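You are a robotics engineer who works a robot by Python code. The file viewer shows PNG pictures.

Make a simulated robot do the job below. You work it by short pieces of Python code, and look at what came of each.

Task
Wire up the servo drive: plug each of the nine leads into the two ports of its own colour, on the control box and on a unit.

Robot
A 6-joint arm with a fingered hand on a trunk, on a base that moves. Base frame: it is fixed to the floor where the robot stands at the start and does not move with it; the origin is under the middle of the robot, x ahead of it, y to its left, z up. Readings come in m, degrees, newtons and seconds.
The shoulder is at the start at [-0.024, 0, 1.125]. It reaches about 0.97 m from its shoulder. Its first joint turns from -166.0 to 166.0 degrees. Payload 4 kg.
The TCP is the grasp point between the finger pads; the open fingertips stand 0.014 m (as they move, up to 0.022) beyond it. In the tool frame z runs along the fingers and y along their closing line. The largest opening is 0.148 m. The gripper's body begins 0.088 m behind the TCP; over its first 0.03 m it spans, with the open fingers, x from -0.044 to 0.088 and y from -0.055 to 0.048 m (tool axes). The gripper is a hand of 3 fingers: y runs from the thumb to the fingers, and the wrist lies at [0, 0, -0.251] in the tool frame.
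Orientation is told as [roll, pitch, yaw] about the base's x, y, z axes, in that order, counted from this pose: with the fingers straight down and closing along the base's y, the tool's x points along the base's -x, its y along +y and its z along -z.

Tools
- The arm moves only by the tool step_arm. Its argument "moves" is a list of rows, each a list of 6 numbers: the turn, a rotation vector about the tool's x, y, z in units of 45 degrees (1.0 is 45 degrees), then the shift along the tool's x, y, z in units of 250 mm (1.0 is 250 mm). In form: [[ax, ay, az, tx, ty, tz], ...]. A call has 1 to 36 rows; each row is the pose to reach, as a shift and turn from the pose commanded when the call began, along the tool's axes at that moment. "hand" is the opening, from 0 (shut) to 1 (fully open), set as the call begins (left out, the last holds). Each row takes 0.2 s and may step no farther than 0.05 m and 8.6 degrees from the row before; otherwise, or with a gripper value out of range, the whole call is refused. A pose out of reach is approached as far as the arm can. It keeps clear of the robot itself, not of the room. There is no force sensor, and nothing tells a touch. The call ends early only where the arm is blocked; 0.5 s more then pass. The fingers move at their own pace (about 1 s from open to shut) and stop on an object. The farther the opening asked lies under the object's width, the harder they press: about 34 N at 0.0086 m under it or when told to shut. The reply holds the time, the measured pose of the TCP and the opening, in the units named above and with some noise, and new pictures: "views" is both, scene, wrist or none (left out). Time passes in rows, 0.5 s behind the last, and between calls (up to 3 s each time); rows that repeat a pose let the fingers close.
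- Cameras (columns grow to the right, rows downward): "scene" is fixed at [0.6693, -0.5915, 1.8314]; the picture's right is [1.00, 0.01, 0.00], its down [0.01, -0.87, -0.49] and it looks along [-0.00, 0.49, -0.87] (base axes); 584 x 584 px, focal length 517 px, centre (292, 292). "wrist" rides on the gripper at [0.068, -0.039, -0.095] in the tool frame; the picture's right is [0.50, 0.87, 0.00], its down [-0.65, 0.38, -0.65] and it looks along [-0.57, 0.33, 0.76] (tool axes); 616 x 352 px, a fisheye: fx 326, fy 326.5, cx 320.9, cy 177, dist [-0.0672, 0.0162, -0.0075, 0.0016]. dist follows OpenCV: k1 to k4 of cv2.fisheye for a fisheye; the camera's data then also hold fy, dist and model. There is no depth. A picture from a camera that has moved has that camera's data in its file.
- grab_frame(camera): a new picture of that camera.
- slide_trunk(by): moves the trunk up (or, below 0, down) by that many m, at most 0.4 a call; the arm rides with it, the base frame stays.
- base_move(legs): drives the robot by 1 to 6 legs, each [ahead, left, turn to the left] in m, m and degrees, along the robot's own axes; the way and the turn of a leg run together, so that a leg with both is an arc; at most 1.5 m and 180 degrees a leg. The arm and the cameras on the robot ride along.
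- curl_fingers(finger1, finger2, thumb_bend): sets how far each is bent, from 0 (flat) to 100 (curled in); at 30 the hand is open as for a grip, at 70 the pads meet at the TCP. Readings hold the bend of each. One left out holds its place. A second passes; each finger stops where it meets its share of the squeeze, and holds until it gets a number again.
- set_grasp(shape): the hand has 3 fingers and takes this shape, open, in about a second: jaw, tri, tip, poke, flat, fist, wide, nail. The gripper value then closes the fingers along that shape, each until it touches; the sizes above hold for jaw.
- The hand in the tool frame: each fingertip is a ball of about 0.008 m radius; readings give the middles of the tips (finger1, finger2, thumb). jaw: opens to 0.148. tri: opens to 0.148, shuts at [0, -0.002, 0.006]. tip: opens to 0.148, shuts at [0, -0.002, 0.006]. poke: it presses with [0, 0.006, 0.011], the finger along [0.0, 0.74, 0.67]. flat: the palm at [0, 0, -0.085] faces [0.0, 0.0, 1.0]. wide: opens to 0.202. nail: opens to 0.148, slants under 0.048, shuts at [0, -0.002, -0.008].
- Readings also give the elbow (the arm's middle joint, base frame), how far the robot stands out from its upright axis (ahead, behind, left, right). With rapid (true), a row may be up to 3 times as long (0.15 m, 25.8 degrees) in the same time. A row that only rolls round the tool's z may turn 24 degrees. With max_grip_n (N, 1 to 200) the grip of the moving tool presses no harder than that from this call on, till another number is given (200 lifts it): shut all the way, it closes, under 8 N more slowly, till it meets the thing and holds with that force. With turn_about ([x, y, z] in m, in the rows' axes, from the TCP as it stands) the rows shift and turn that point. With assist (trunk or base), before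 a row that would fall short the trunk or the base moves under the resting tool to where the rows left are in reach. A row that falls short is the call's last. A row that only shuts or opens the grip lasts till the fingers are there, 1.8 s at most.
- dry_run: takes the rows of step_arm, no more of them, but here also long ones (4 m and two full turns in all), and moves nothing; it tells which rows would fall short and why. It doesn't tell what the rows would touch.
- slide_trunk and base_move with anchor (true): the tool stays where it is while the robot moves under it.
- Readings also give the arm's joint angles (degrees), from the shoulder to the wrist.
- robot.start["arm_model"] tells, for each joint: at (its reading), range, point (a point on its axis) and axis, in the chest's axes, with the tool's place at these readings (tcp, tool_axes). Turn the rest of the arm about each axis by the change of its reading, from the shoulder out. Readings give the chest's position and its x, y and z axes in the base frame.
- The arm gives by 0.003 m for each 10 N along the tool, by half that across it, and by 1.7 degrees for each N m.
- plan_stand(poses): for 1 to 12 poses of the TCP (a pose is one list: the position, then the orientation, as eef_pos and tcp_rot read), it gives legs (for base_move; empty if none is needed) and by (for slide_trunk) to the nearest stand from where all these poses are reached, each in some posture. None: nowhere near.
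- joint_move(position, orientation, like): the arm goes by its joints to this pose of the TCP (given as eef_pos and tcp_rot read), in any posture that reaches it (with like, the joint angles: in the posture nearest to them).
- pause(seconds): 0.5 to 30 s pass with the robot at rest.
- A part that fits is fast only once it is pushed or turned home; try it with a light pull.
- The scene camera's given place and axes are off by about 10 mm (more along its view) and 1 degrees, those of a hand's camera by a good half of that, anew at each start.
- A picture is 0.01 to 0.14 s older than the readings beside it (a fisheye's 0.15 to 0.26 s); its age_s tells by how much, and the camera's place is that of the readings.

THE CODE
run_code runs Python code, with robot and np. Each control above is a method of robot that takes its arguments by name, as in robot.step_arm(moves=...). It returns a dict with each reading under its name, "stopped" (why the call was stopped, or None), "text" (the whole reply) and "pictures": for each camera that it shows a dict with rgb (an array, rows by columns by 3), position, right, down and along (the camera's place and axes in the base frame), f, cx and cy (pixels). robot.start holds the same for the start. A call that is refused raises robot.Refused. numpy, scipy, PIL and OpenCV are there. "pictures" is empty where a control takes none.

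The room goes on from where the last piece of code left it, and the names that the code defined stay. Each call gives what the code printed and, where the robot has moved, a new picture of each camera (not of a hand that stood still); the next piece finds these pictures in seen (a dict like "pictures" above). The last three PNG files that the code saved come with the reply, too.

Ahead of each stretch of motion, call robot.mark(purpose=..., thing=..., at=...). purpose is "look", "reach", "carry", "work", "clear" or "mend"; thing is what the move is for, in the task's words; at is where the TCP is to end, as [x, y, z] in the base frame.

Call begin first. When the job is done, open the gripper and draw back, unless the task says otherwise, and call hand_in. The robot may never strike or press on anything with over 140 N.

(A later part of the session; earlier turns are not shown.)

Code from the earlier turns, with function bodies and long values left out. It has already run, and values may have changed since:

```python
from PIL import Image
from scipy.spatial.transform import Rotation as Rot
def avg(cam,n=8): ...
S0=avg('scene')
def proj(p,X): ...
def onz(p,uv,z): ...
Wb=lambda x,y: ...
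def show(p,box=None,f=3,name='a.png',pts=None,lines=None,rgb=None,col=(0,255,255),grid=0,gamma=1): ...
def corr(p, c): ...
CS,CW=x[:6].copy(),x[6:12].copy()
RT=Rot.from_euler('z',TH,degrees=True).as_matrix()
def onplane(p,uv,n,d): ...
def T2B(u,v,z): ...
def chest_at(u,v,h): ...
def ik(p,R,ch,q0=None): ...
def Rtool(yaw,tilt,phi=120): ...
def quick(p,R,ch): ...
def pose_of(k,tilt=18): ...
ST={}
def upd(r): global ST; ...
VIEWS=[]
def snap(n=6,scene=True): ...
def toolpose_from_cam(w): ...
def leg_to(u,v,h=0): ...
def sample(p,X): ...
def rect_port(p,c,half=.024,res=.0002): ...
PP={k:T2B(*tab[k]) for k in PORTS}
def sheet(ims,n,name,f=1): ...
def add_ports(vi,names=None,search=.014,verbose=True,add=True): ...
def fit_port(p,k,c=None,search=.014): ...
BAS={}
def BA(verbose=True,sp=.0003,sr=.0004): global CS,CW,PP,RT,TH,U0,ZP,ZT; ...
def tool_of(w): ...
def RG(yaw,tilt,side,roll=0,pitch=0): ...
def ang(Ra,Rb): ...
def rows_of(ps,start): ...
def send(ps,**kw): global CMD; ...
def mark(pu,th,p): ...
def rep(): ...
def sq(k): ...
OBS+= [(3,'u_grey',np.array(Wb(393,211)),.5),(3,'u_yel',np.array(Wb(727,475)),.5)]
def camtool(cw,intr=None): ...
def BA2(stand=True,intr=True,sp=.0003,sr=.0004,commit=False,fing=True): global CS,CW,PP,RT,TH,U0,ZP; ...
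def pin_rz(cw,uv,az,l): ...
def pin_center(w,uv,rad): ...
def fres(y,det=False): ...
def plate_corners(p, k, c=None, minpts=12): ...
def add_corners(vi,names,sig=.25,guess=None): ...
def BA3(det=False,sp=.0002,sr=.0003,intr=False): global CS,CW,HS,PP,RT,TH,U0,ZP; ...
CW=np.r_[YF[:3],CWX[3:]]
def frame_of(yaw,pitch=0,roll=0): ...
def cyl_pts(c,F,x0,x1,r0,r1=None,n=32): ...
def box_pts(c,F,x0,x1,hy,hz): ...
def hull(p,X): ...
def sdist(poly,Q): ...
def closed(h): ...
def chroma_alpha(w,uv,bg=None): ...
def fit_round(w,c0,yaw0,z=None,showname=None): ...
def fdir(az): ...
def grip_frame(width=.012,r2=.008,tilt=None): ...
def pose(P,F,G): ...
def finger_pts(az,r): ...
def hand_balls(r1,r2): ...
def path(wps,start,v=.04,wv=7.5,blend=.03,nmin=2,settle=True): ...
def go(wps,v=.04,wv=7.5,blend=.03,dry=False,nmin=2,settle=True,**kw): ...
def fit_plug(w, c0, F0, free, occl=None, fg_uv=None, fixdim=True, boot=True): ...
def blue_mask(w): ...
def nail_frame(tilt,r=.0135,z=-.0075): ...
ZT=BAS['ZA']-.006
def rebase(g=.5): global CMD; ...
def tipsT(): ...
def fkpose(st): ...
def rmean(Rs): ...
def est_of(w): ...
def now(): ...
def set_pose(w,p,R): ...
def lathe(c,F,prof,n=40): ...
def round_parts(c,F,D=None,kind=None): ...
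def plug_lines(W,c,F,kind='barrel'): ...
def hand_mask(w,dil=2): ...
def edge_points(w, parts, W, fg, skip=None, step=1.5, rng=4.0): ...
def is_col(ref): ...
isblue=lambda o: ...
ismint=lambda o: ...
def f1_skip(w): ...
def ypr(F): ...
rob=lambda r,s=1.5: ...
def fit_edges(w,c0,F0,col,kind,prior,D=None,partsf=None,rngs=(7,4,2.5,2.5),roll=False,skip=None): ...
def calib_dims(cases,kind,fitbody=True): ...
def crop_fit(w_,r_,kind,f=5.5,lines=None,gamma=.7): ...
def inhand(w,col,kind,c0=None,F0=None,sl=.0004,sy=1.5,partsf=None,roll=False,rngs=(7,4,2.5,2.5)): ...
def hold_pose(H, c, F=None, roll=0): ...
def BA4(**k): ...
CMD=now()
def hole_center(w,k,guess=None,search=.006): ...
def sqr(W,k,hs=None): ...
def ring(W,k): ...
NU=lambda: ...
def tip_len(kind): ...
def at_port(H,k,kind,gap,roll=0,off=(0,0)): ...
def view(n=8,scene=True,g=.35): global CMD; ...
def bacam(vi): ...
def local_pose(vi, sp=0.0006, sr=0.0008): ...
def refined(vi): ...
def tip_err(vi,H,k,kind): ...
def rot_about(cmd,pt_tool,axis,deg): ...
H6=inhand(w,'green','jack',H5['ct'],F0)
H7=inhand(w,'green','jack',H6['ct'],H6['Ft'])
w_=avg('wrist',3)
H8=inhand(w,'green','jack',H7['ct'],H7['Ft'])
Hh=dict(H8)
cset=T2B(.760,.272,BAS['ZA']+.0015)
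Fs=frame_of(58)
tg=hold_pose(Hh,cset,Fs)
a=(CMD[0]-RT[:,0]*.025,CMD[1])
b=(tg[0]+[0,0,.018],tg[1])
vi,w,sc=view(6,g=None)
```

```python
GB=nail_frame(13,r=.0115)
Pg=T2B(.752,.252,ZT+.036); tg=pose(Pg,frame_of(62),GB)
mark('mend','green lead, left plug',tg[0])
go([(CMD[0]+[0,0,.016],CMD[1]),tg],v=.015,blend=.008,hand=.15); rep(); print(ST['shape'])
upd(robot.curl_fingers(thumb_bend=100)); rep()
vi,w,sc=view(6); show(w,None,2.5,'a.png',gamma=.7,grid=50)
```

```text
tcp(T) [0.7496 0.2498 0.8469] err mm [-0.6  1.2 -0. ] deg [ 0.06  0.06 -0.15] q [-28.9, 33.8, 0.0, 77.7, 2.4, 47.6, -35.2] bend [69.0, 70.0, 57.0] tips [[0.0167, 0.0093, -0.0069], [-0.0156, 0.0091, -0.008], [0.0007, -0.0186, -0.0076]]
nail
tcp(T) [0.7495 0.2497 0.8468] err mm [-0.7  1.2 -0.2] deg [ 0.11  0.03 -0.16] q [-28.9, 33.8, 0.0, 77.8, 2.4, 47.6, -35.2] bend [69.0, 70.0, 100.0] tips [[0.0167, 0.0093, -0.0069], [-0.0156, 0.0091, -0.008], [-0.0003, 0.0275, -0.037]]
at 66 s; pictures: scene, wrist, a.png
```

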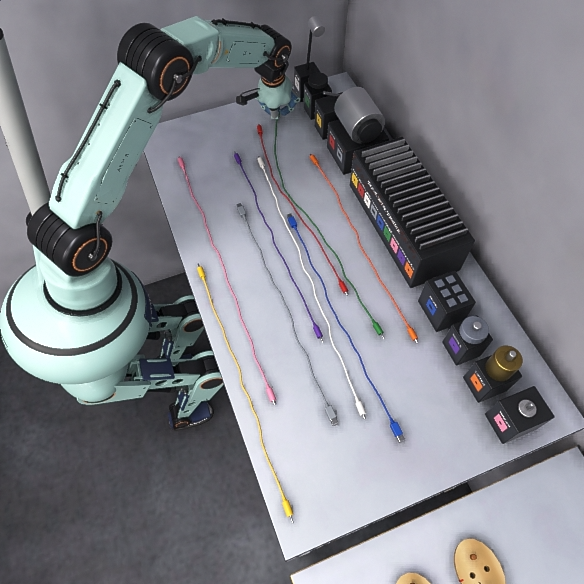

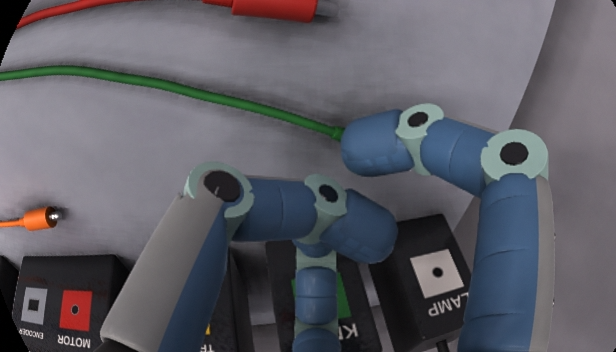

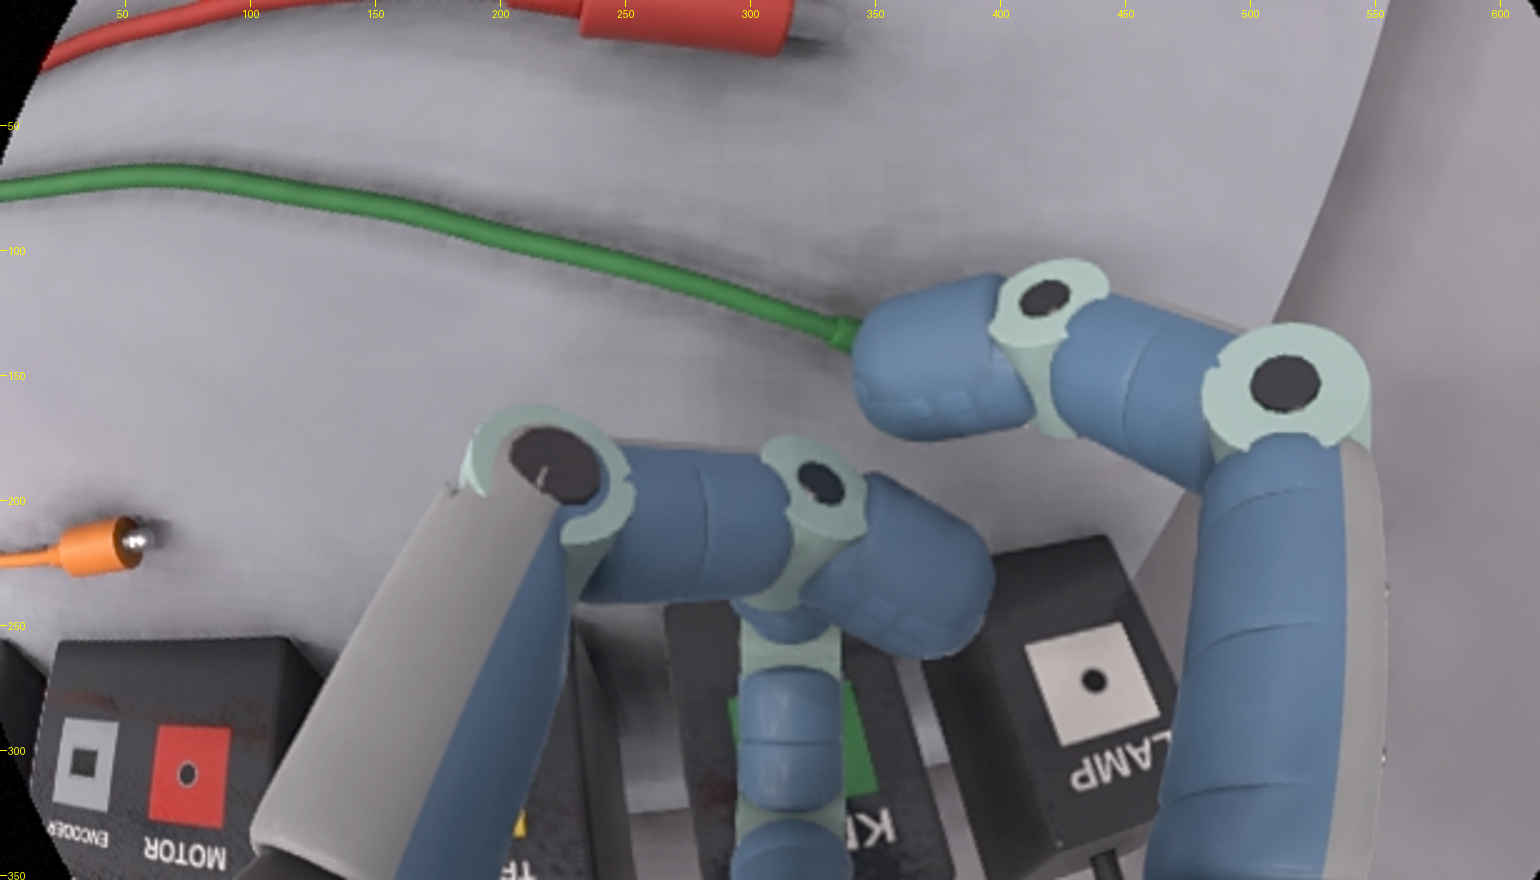

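```python
for k in('u_red','u_grey','u_white'):
    uv,s_,Xc=hole_center(w,k,search=.005); print(k,round(s_,2),((Xc-PP[k])@RT*1000).round(1))
    if s_>.6: OBS.append((vi,k,uv,.3))
print(add_corners(vi,['u_red','u_grey','u_white']))
OBS[:]=[o for o in OBS if not(o[0]==24)]
BA4(det=vi); ZT=BAS['ZA']-.00625
W=corr(w,CW); X=np.array([onz(W,uv,z)[0] for uv,z in[(Wb(835,332),ZT+.006),(Wb(740,297),ZT+.005),(Wb(640,269),ZT+.0035)]]); print(X@RT); d=(X[0]-X[1])@RT; yw=np.degrees(np.arctan2(d[1],d[0])); print(yw)
F=frame_of(yw); c=X[0]+F[:,0]*.0234; c[2]=BAS['ZA']
Pg=c-F[:,0]*.0185; Pg[2]=ZT+.0105
mark('reach','green lead, left plug',pose(Pg,F,GB)[0])
go([pose(Pg+[0,0,.009],F,GB)],v=.012); rep()
vi,w,sc=view(6)
def on_table(w,c,yw,col,kind,partsf=None,z=None,**k):
    z=BAS['ZA'] if z is None else z
    r_=fit_edges(w,np.r_[c[:2],z],frame_of(yw),col,kind,lambda c,F:[(c[2]-z)/.0001,F[2,0]/.002],partsf=partsf,**k); r_['yaw']=ypr(r_['F'])[0]
    print(col if isinstance(col,str) else '','on table',(r_['c']@RT).round(4),round(r_['yaw'],1),'rms %.2f n %d'%(r_['rms'],r_['n'])); return r_
T=on_table(w,c,yw,'green','jack',rngs=(9,7,4,2.5)); Image.fromarray(crop_fit(w,T,'jack',9)).save('a.png')
```

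```text
u_red 0.96 [0.  3.6 0.3]
u_grey 0.69 [-0.   1.9  0.9]
u_white 0.87 [-0.   3.3 -1. ]
['u_red', 'u_grey', 'u_white']
cost 58.3 n 373 CW [ 0.0011  0.0024  0.0028 -0.      0.0039 -0.0033] sd [0.0003 0.0007 0.0008 0.0009 0.0012 0.0013]
  TH 22.20 U0 0.8416 ZP 0.8647 ZA 0.8267 [0.0022 0.0009 0.0009 0.001 ] stand [-0.004  -0.0033  0.0022  0.0033 -0.0035  0.0088] intr [0. 0. 0.] HS 0.01454 pitch 0.03486
32 rms px 0.08 {} [-0.9  0.7  0.  -0.5 -0.1  2.5]
[[0.75454214 0.2578485  0.82641026]
 [0.74610406 0.24166684 0.82541026]
 [0.73969674 0.22594968 0.82391026]]
62.4598045070275
tcp(T) [0.7539 0.2598 0.8302] err mm [-1.1  1.  -1.2] deg [0.02 0.04 0.24] q [-29.6, 36.6, 0.0, 75.4, 2.4, 47.3, -35.5] bend [69.0, 70.0, 100.0] tips [[0.0167, 0.0093, -0.0069], [-0.0156, 0.0091, -0.008], [-0.0006, 0.028, -0.0388]]
green on table [0.7643 0.278  0.8267] 63.0 rms 0.37 n 90
at 67 s; pictures: scene, wrist, a.png
```

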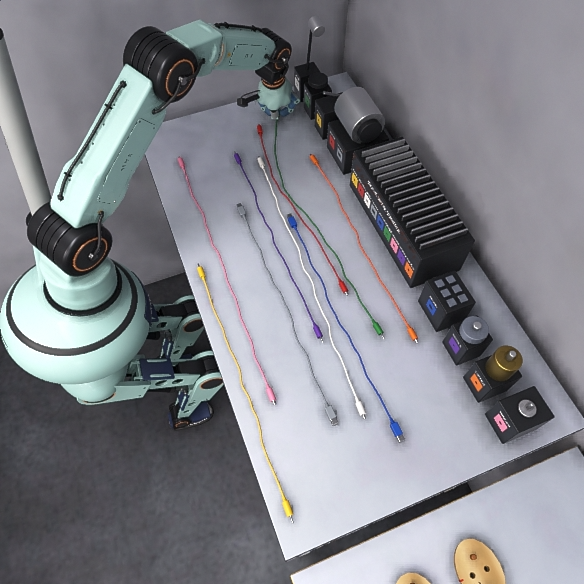

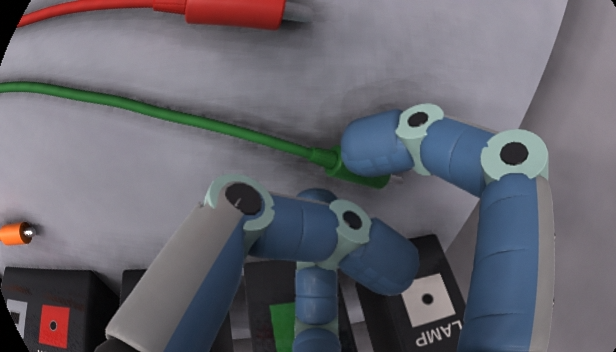

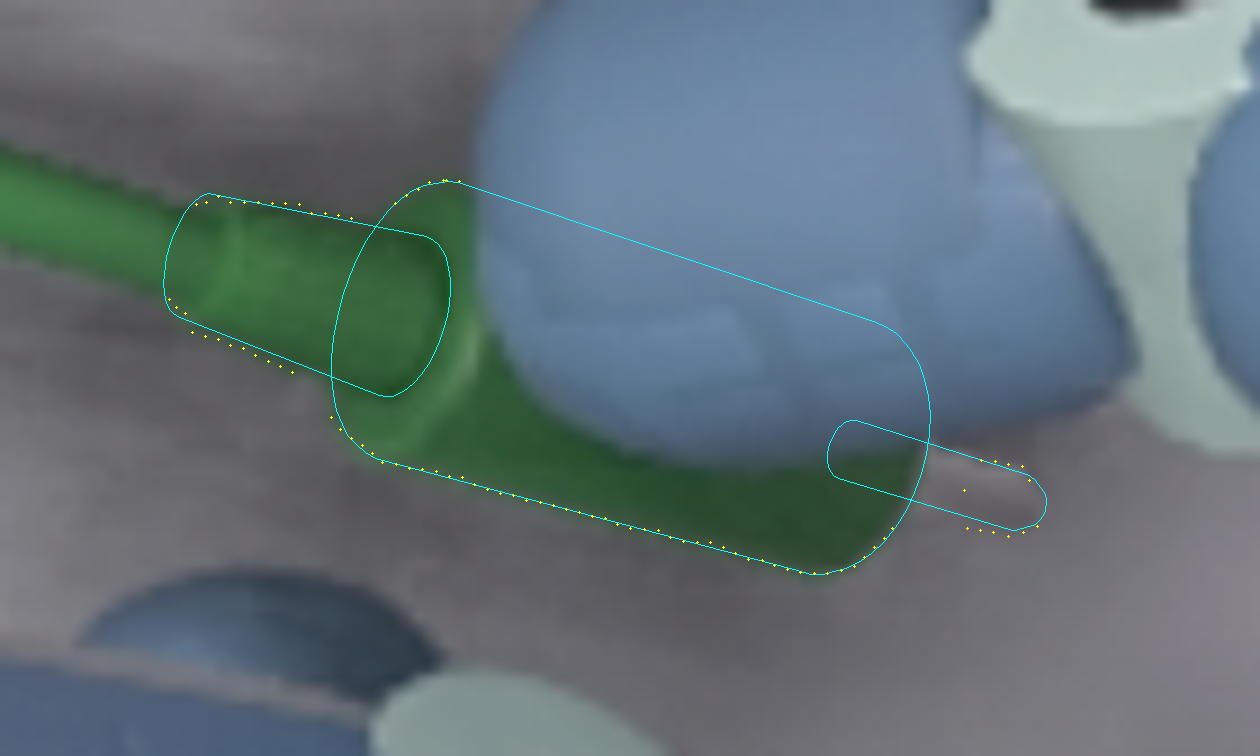

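```python
F=frame_of(T['yaw']); Pg=T['c']-F[:,0]*.0185; Pg[2]=ZT+.0108
go([pose(Pg,F,GB)],v=.005,max_grip_n=28); rep(); print(tipsT())
upd(robot.curl_fingers(finger1=100,finger2=100)); rep(); print(tipsT())
vi,w,sc=view(6,g=None)
show(w,(260,90,450,220),8,'b.png',gamma=.6,grid=10)
```

```text
tcp(T) [0.7534 0.2578 0.8226] err mm [-0.7 -0.2 -0. ] deg [0.03 0.06 0.09] q [-29.4, 37.1, 0.0, 76.0, 2.6, 46.3, -36.5] bend [69.0, 70.0, 100.0] tips [[0.0167, 0.0093, -0.0069], [-0.0156, 0.0091, -0.008], [-0.0006, 0.028, -0.0388]]
[[0.7419, 0.272, 0.011], [0.7705, 0.257, 0.012]]
tcp(T) [0.7533 0.2578 0.8227] err mm [-0.8 -0.2  0.1] deg [0.03 0.05 0.09] q [-29.4, 37.1, 0.0, 76.0, 2.6, 46.3, -36.4] bend [77.0, 76.0, 100.0] tips [[0.0081, 0.0, -0.0139], [-0.0093, 0.0003, -0.0128], [0.0005, 0.0275, -0.0403]]
[[0.7447, 0.2587, 0.0158], [0.7605, 0.2513, 0.0148]]
at 70 s; pictures: scene, wrist, b.png
```

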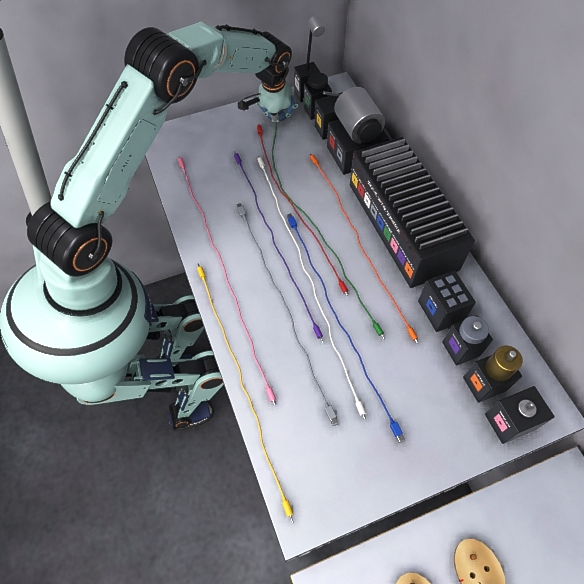

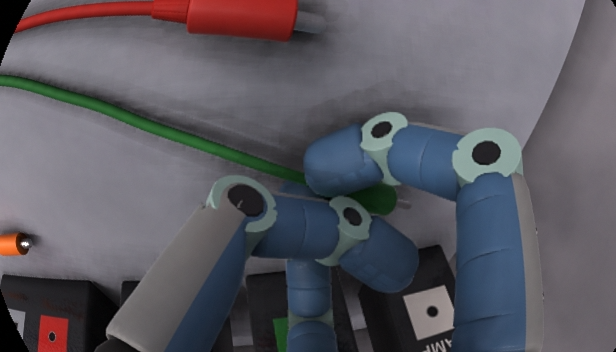

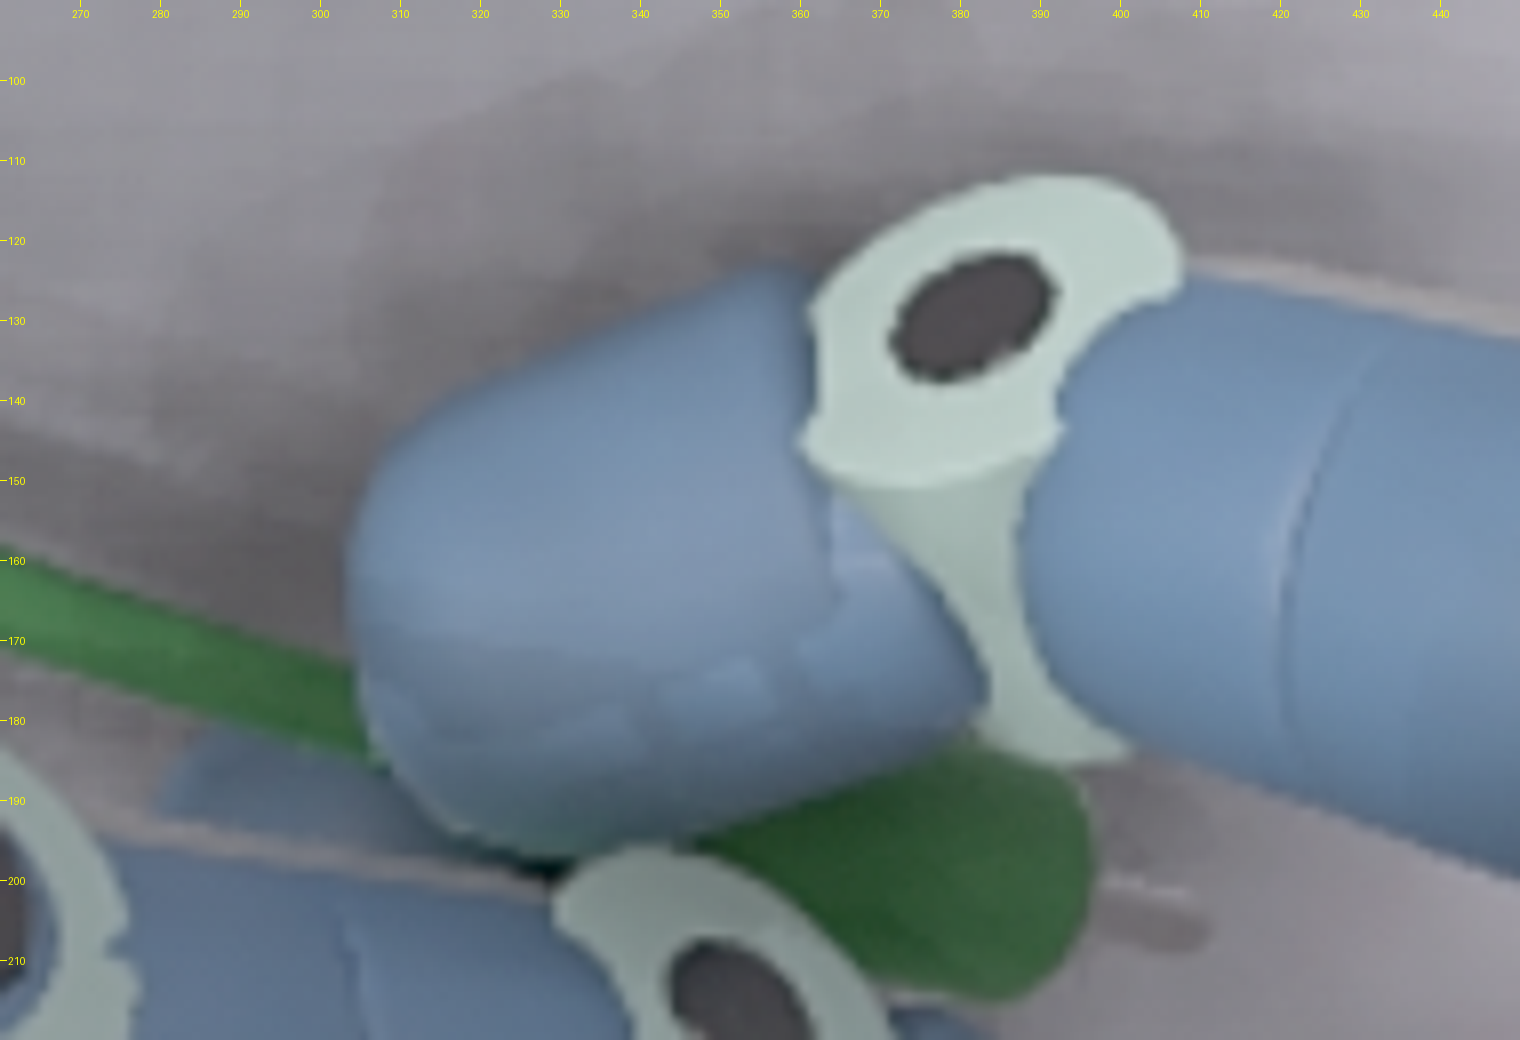

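```python
W=corr(w,CW); show(w,(220,90,450,230),6.5,'a.png',lines=plug_lines(W,T['c'],T['F'],'jack'),gamma=.6,grid=10); WG=w
tg=(CMD[0]+[0,0,.02],CMD[1]); mark('carry','green lead, left plug',tg[0])
go([tg],v=.01); rep()
vi,w,sc=view(6)
show(w,(220,90,450,230),6.5,'b.png',gamma=.6,grid=10)
```

```text
tcp(T) [0.7542 0.2582 0.8429] err mm [0.1 0.2 0.3] deg [0.11 0.07 0.17] q [-29.5, 35.6, 0.0, 75.2, 2.5, 48.6, -36.1] bend [77.0, 76.0, 100.0] tips [[0.0081, 0.0, -0.0139], [-0.0092, 0.0007, -0.013], [0.0005, 0.0275, -0.0403]]
at 71 s; pictures: scene, wrist, a.png, b.png
```

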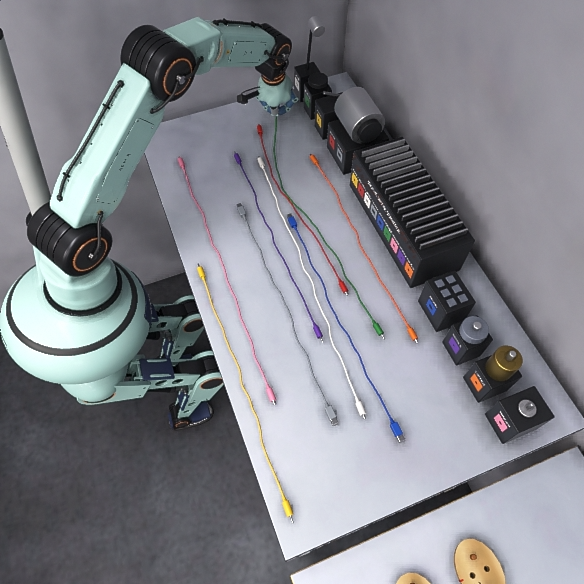

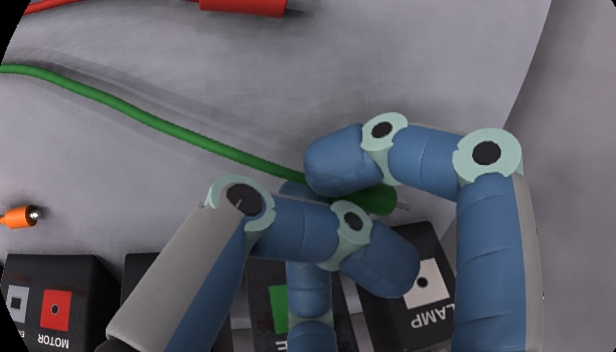

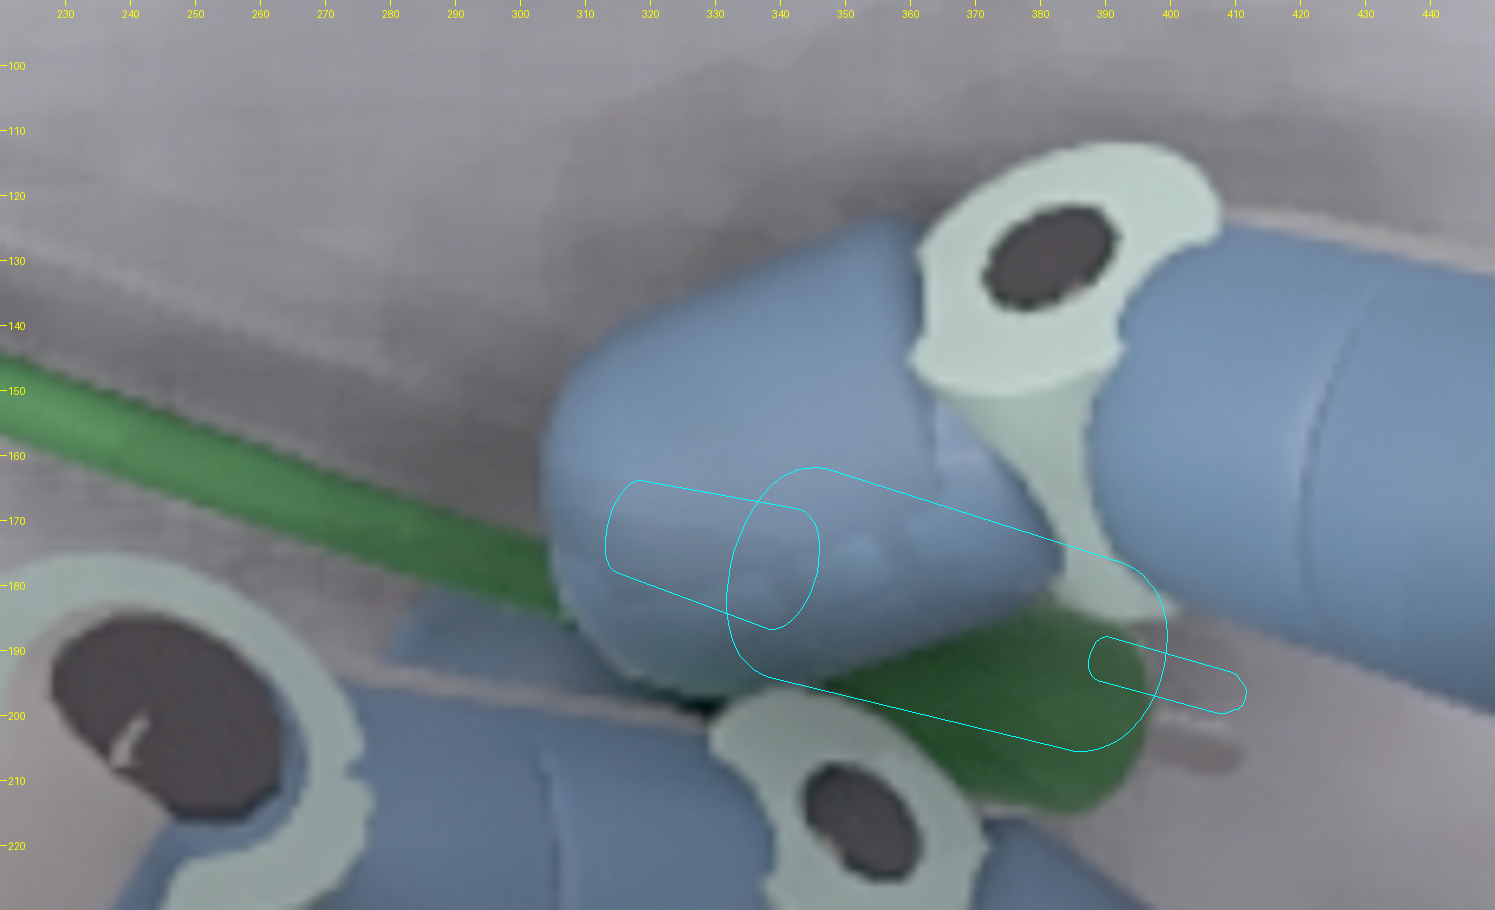

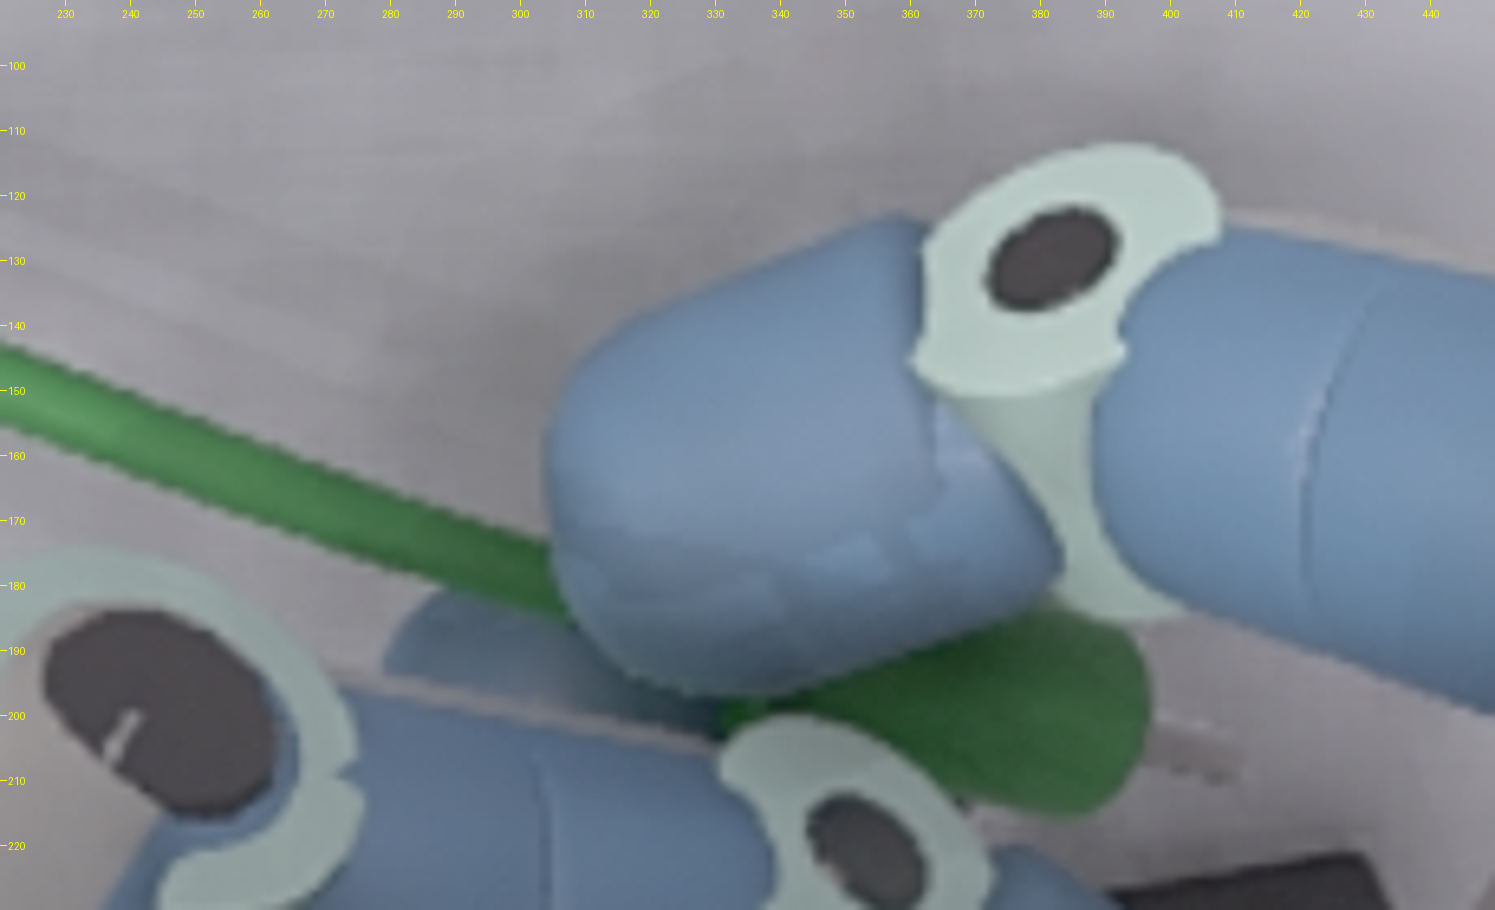

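```python
def front_skip(w): return lambda e,o:ismint(o) or isblue(o)
def inhand2(w,col,kind,H0=None,sl=.0006,sy=2.5,partsf=None,roll=False,rngs=(7,4,2.5,2.5),up=-.004,verbose=True,back=None):
    p,R=tool_of(w); t=np.array(w['st']['fingertips'][:2]); mid=t.mean(0)
    if H0 is None: F0=GB[1]; c0=mid+F0@[.021,0,up]
    else: F0,c0=H0['Ft'],H0['ct']
    def prior(c,F):
        ct=R.T@(c-p); Ft=R.T@F; q=(mid-ct)@Ft
        return [(q[1])/sl,(q[2]+up)/.0015,Ft[0,0]/np.radians(sy),(q[0]+(back or .021))/.004]+([Ft[2,1]/.05] if roll else [])
    pf=partsf or (lambda c,F:round_parts(c,F,None,kind))
    r_=fit_edges(w,p+R@c0,R@F0,col,kind,prior,partsf=pf,roll=roll,rngs=rngs,skip=front_skip(w))
    r_['ct']=R.T@(r_['c']-p); Ft=R.T@r_['F']
    if kind!='usb': d=Ft[:,0]; l=np.array([1.,0,0])-d*d[0]; l/=np.linalg.norm(l); Ft=np.array([d,l,np.cross(d,l)]).T
    r_['Ft']=Ft; r_['kind']=kind; d=Ft[:,0]; tip=r_['ct']+d*tip_len(kind); r_['tip']=tip
    if verbose: print('in hand: tip',(tip*1000).round(1),'px',proj(camtool(CW),tip)[0].round(1),'c rel. tips',((r_['ct']-mid)@Ft*1000).round(1),'yaw %.1f tilt %.1f'%(np.degrees(np.arcsin(d[0])),np.degrees(np.arctan2(d[2],d[1]))),'rms %.2f n %d'%(r_['rms'],r_['n']),'sd',(np.sqrt(np.diag(r_['cov']))[:3]*1000).round(2),'world',(r_['c']@RT).round(4),ypr(r_['F']).round(1))
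    return r_
H=inhand2(w,'green','jack'); ims=[crop_fit(w,H,'jack',5.5)]
tg=at_port(H,'u_green','jack',.008); mid=(CMD[0]+[0,0,.012]-RT[:,0]*.003,CMD[1])
mark('carry','green lead, left plug',tg[0])
go([tg],v=.025,wv=8); rep()
vi,w,sc=view(10); H=inhand2(w,'green','jack',H); ims.append(crop_fit(w,H,'jack',5.5)); sheet(ims,2,'a.png')
W=H['W']; show(W,(330,150,470,250),10,'b.png',lines=plug_lines(W,H['c'],H['F'],'jack')+[sqr(W,'u_green'),ring(W,'u_green')],gamma=.6,grid=20)
S=corr(S0,CS); S['rgb']=sc['rgb']; show(S,(270,70,340,130),14,'c.png',gamma=.6)
```

```text
in hand: tip [-0.6 46.3 -1.1] px [410.  208.5] c rel. tips [20.9  0.2 -4.9] yaw -0.3 tilt 9.1 rms 0.49 n 66 sd [0.54 0.73 0.53] world [0.763  0.2744 0.8524] [62.8  3.9  0. ]
tcp(T) [0.7885 0.247  0.856 ] err mm [ 0.4 -0.5 -0.2] deg [-0.03 -0.27 -0.03] q [-32.1, 40.8, 0.0, 62.7, -12.7, 59.3, 36.6] bend [77.0, 76.0, 100.0] tips [[0.0081, 0.0, -0.0139], [-0.0089, 0.0006, -0.0129], [0.0005, 0.0275, -0.0403]]
in hand: tip [ 1.6 45.  -2.5] px [411.9 206.6] c rel. tips [19.7 -0.5 -2.6] yaw 3.1 tilt 10.6 rms 0.42 n 62 sd [0.8  0.19 0.53] world [0.806  0.2477 0.8664] [ 3.4 -1.3 -0. ]
at 74 s; pictures: scene, wrist, a.png, b.png, c.png
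```

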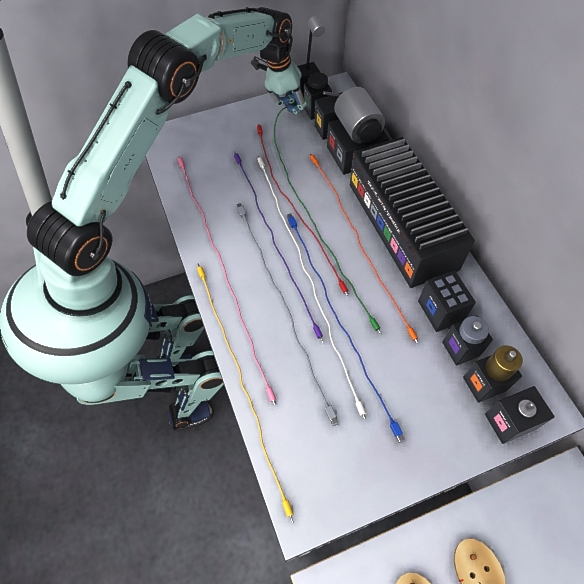

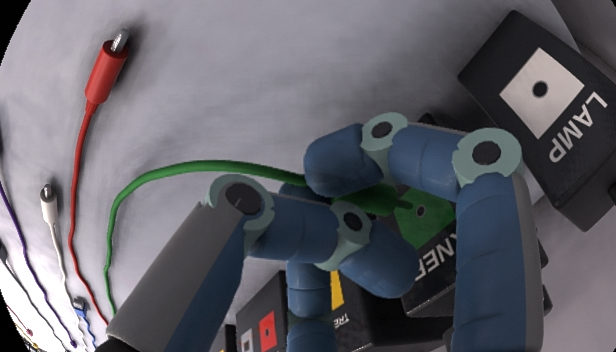

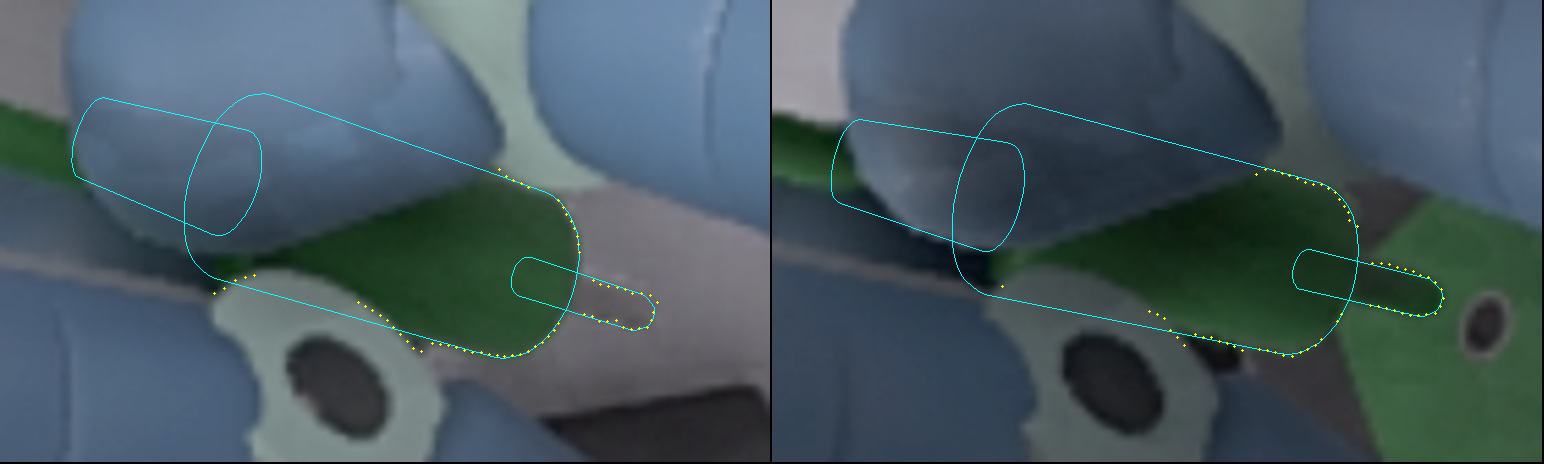

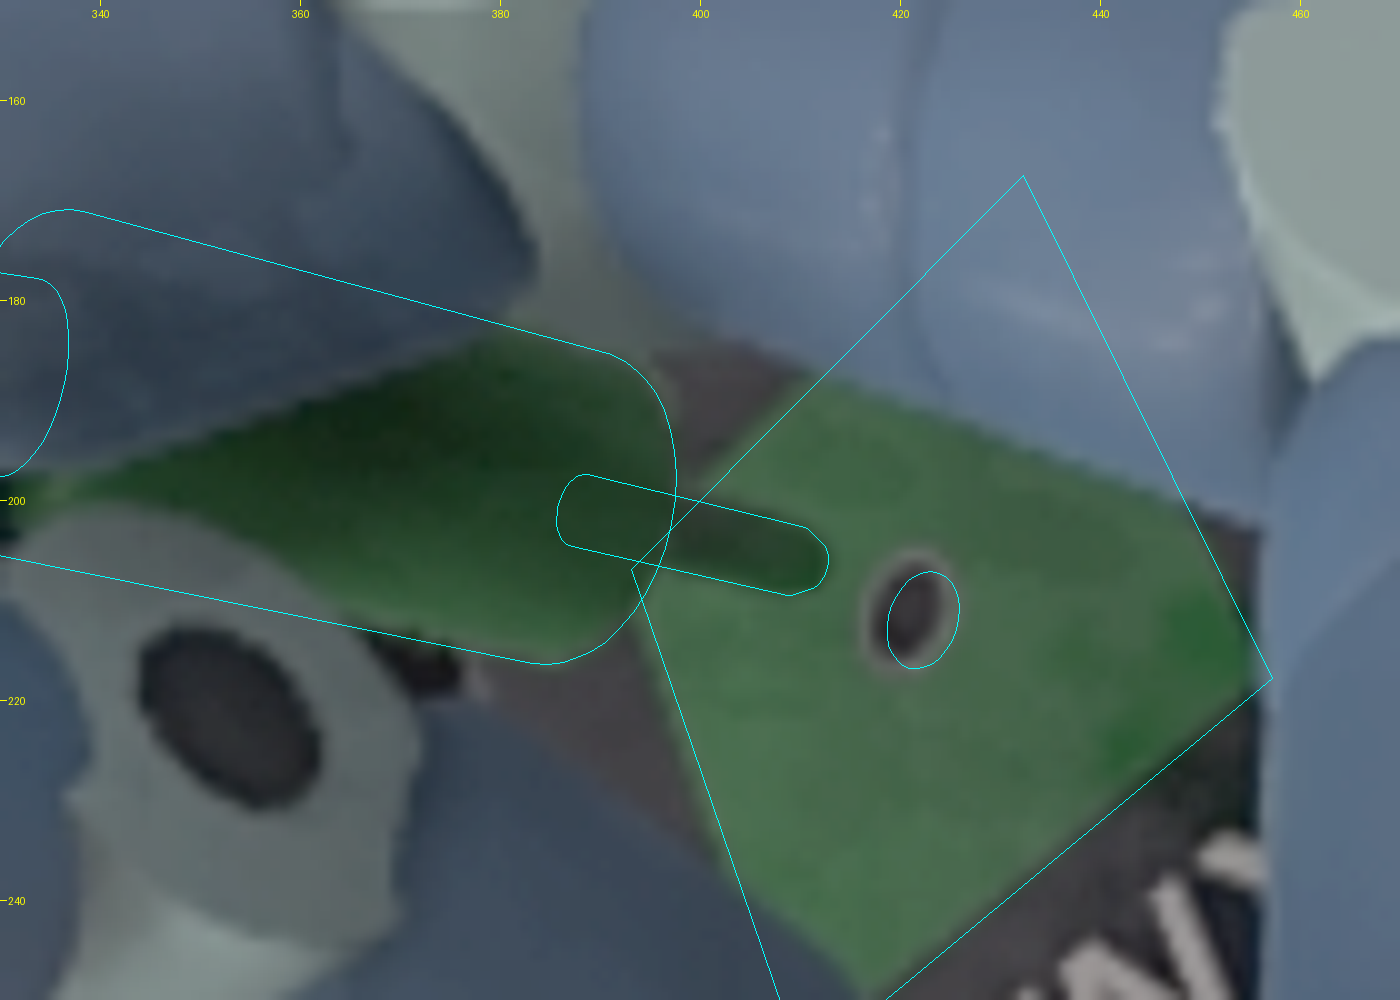

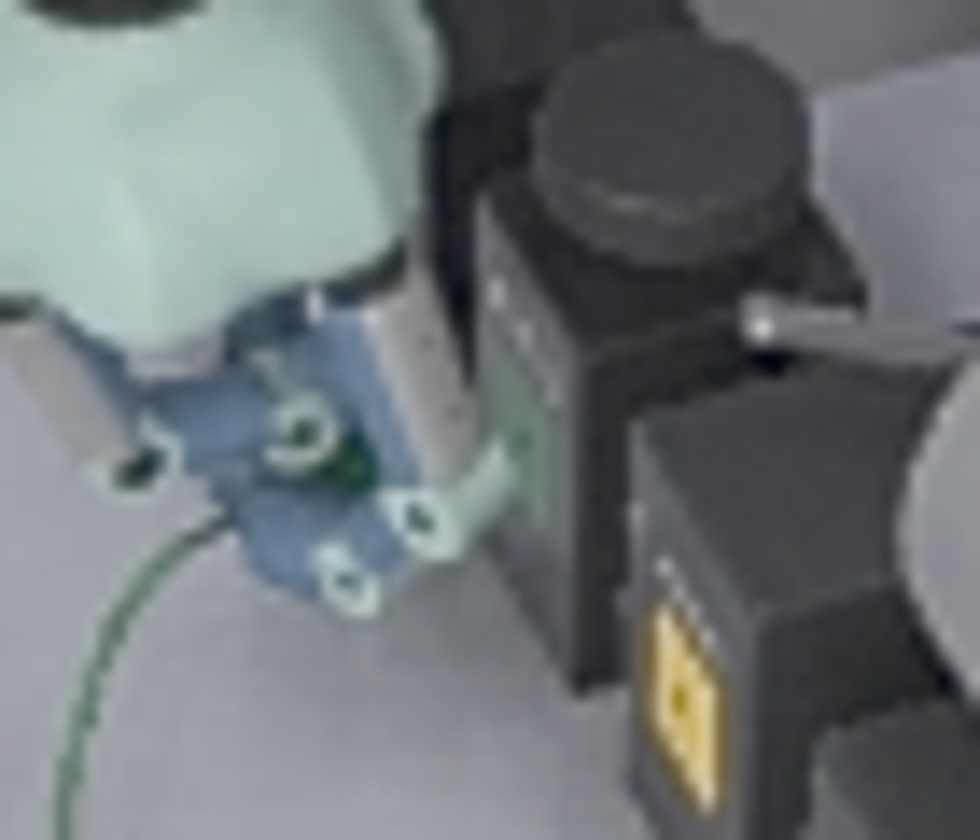

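```python
def see_ports(vi,names,search=.005,corners=True):
    w_=VIEWS[vi][0]; W_=corr(w_,CW); out=[]
    for k in names:
        uv0=proj(W_,PP[k])[0]
        if not(10<uv0[0]<606 and 10<uv0[1]<342): continue
        uv,s_,Xc=hole_center(w_,k,search=search)
        if s_>(.62 if k[2:] in('grey','bl') else .75):
            got=add_corners(vi,[k]) if corners else []
            OBS[:]=[o for o in OBS if not(o[0]==vi and o[1]==k)]; OBS.append((vi,k,uv,.25)); out.append(f"{k}{'+' if got else ''} {s_:.2f} {((Xc-PP[k])@RT*1000)[1:].round(1)}")
    print(out)
def set_lat(H,x):
    # slide the held plug along the line of sight so that its tip has this sideways place in the tool frame
    o=camtool(CW)['position']; s_=(x-o[0])/(H['tip'][0]-o[0]); G=dict(H); G['tip']=o+(H['tip']-o)*s_; G['ct']=G['tip']-H['Ft'][:,0]*tip_len(H['kind']); return G
see_ports(vi,['u_green','u_white'])
Hs=set_lat(H,.0009); e=tip_err(vi,Hs,'u_green','jack'); print((e*1000).round(2))
p1=CMD[0]+RT@np.array([-e[0]-.003,-e[1],-e[2]]); p2=p1+RT[:,0]*.0045
mark('work','green lead, left plug',p2+RT[:,0]*.014)
go([(p1,CMD[1]),(p2,CMD[1])],v=.004,blend=.001); rep()
vi,w,sc=view(10,g=None); H2=inhand2(w,'green','jack',H); print(pin_center(w,(381,130),10))
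show(w,(350,165,450,235),14,'b.png',gamma=.55,grid=10)
```

```text
['u_green 0.96 [-0.7 -0.9]', 'u_white+ 0.86 [-0.4  0.2]']
[-8.39  1.81  0.47]
tcp(T) [0.7986 0.2462 0.856 ] err mm [0.5 0.6 0.3] deg [ 0.02 -0.3   0.09] q [-31.5, 42.2, 0.0, 59.8, -12.3, 60.5, 35.6] bend [77.0, 76.0, 100.0] tips [[0.0081, 0.0, -0.0139], [-0.0089, -0.0005, -0.0139], [0.0005, 0.0275, -0.0403]]
in hand: tip [-1.1 46.7 -0.7] px [409.8 208.8] c rel. tips [22.1  0.1 -5.1] yaw -0.9 tilt 9.8 rms 0.71 n 63 sd [1.38 0.24 0.64] world [0.8182 0.2457 0.8645] [-0.5 -0.2  0.1]
[380.76140671 129.68086248]
at 75 s; pictures: scene, wrist, b.png
```

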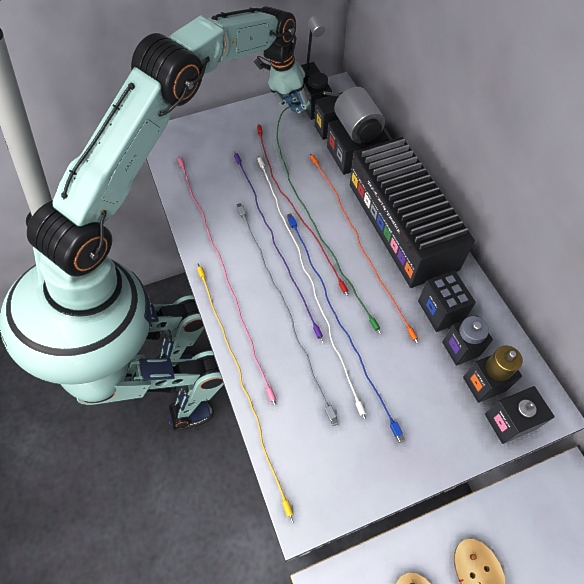

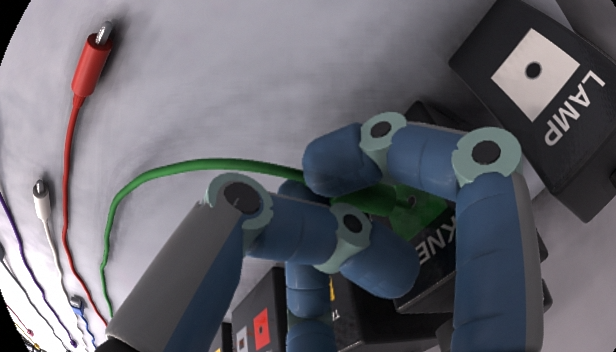

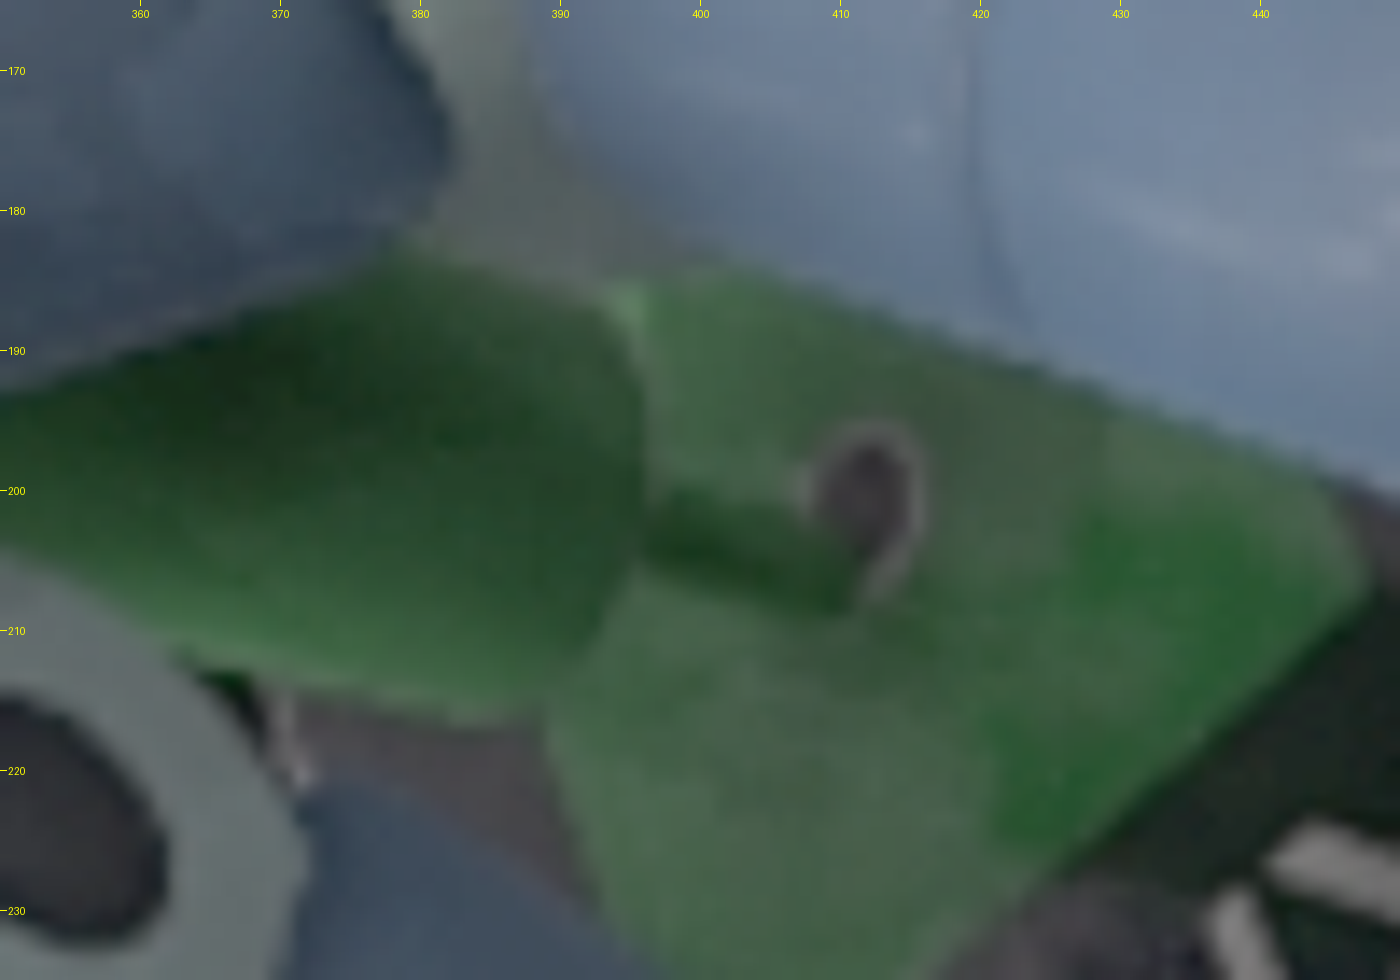

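```python
see_ports(vi,['u_green','u_white'])
for i in(vi-1,vi):
    w_=VIEWS[i][0]; p0,R0_=tool_of(w_); p,R=refined(i); print(i,'assumed',(p0@RT).round(4),'refined',(p@RT).round(4),'rot',(np.degrees(Rot.from_matrix(R@R0_.T).as_rotvec())@RT).round(2),[ (o[1],o[2].round(1)) for o in OBS if o[0]==i],w_['age_s'])
    Wr=corr(w_,CW+local_pose(i)); print('   pred',proj(Wr,PP['u_green']).round(1),proj(Wr,PP['u_white']).round(1), 'tip px',proj(Wr,p+R@Hs['tip']).round(1))
print('cmd',(CMD[0]@RT).round(4),(PP['u_green']@RT).round(4))
print((tip_err(vi,Hs,'u_green','jack')*1000).round(2))
```

```text
['u_white+ 0.86 [1.3 0. ]']
36 assumed [0.7883 0.2474 0.8562] refined [0.7881 0.2478 0.8564] rot [-0.13  0.    0.11] [('u_green', array([420.6, 211.4])), ('u_white', array([540.2,  89.3]))] 0.179
   pred [[421.6 212.4]] [[540.   89.5]] tip px [[412.  206.7]]
37 assumed [0.7986 0.2462 0.856 ] refined [0.7979 0.2449 0.8565] rot [-0.02  0.01 -0.  ] [('u_white', array([533.4,  70.3]))] 0.2
   pred [[410.9 203. ]] [[533.4  70.8]] tip px [[411.9 206.6]]
cmd [0.7982 0.2456 0.8557] [0.8416 0.2472 0.8647]
[ 1.3  -1.04  0.83]
at 75 s; pictures: none, as the robot has not moved
```

```python
Wr=corr(w,CW+local_pose(vi)); hx=onplane(Wr,(411.7,201.3),RT[:,0],U0)[0]; tx=onplane(Wr,(409.3,205.6),RT[:,0],U0-.0015)[0]; e=(tx-hx)@RT; print(e*1000)
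c0=CMD[0].copy(); dl=RT@np.array([0,-e[1],-e[2]])
go([(c0-RT[:,0]*.0015,CMD[1]),(c0-RT[:,0]*.0015+dl,CMD[1]),(c0+RT[:,0]*.002+dl,CMD[1])],v=.002,blend=.0005); rep()
vi,w,sc=view(10,g=None); print(pin_center(w,(381,130),10))
show(w,(350,165,450,235),14,'b.png',gamma=.55,grid=10)
```

```text
[-1.5        -0.96503889  2.03043266]
tcp(T) [0.799  0.2465 0.8538] err mm [-1.2 -0.1  0.2] deg [-0.07 -0.23  0.14] q [-31.5, 42.6, 0.0, 59.4, -12.3, 60.6, 35.5] bend [77.0, 76.0, 100.0] tips [[0.0081, 0.0, -0.0139], [-0.0089, -0.0005, -0.0139], [0.0005, 0.0275, -0.0403]]
[381.20050725 129.79601449]
at 77 s; pictures: scene, wrist, b.png
```

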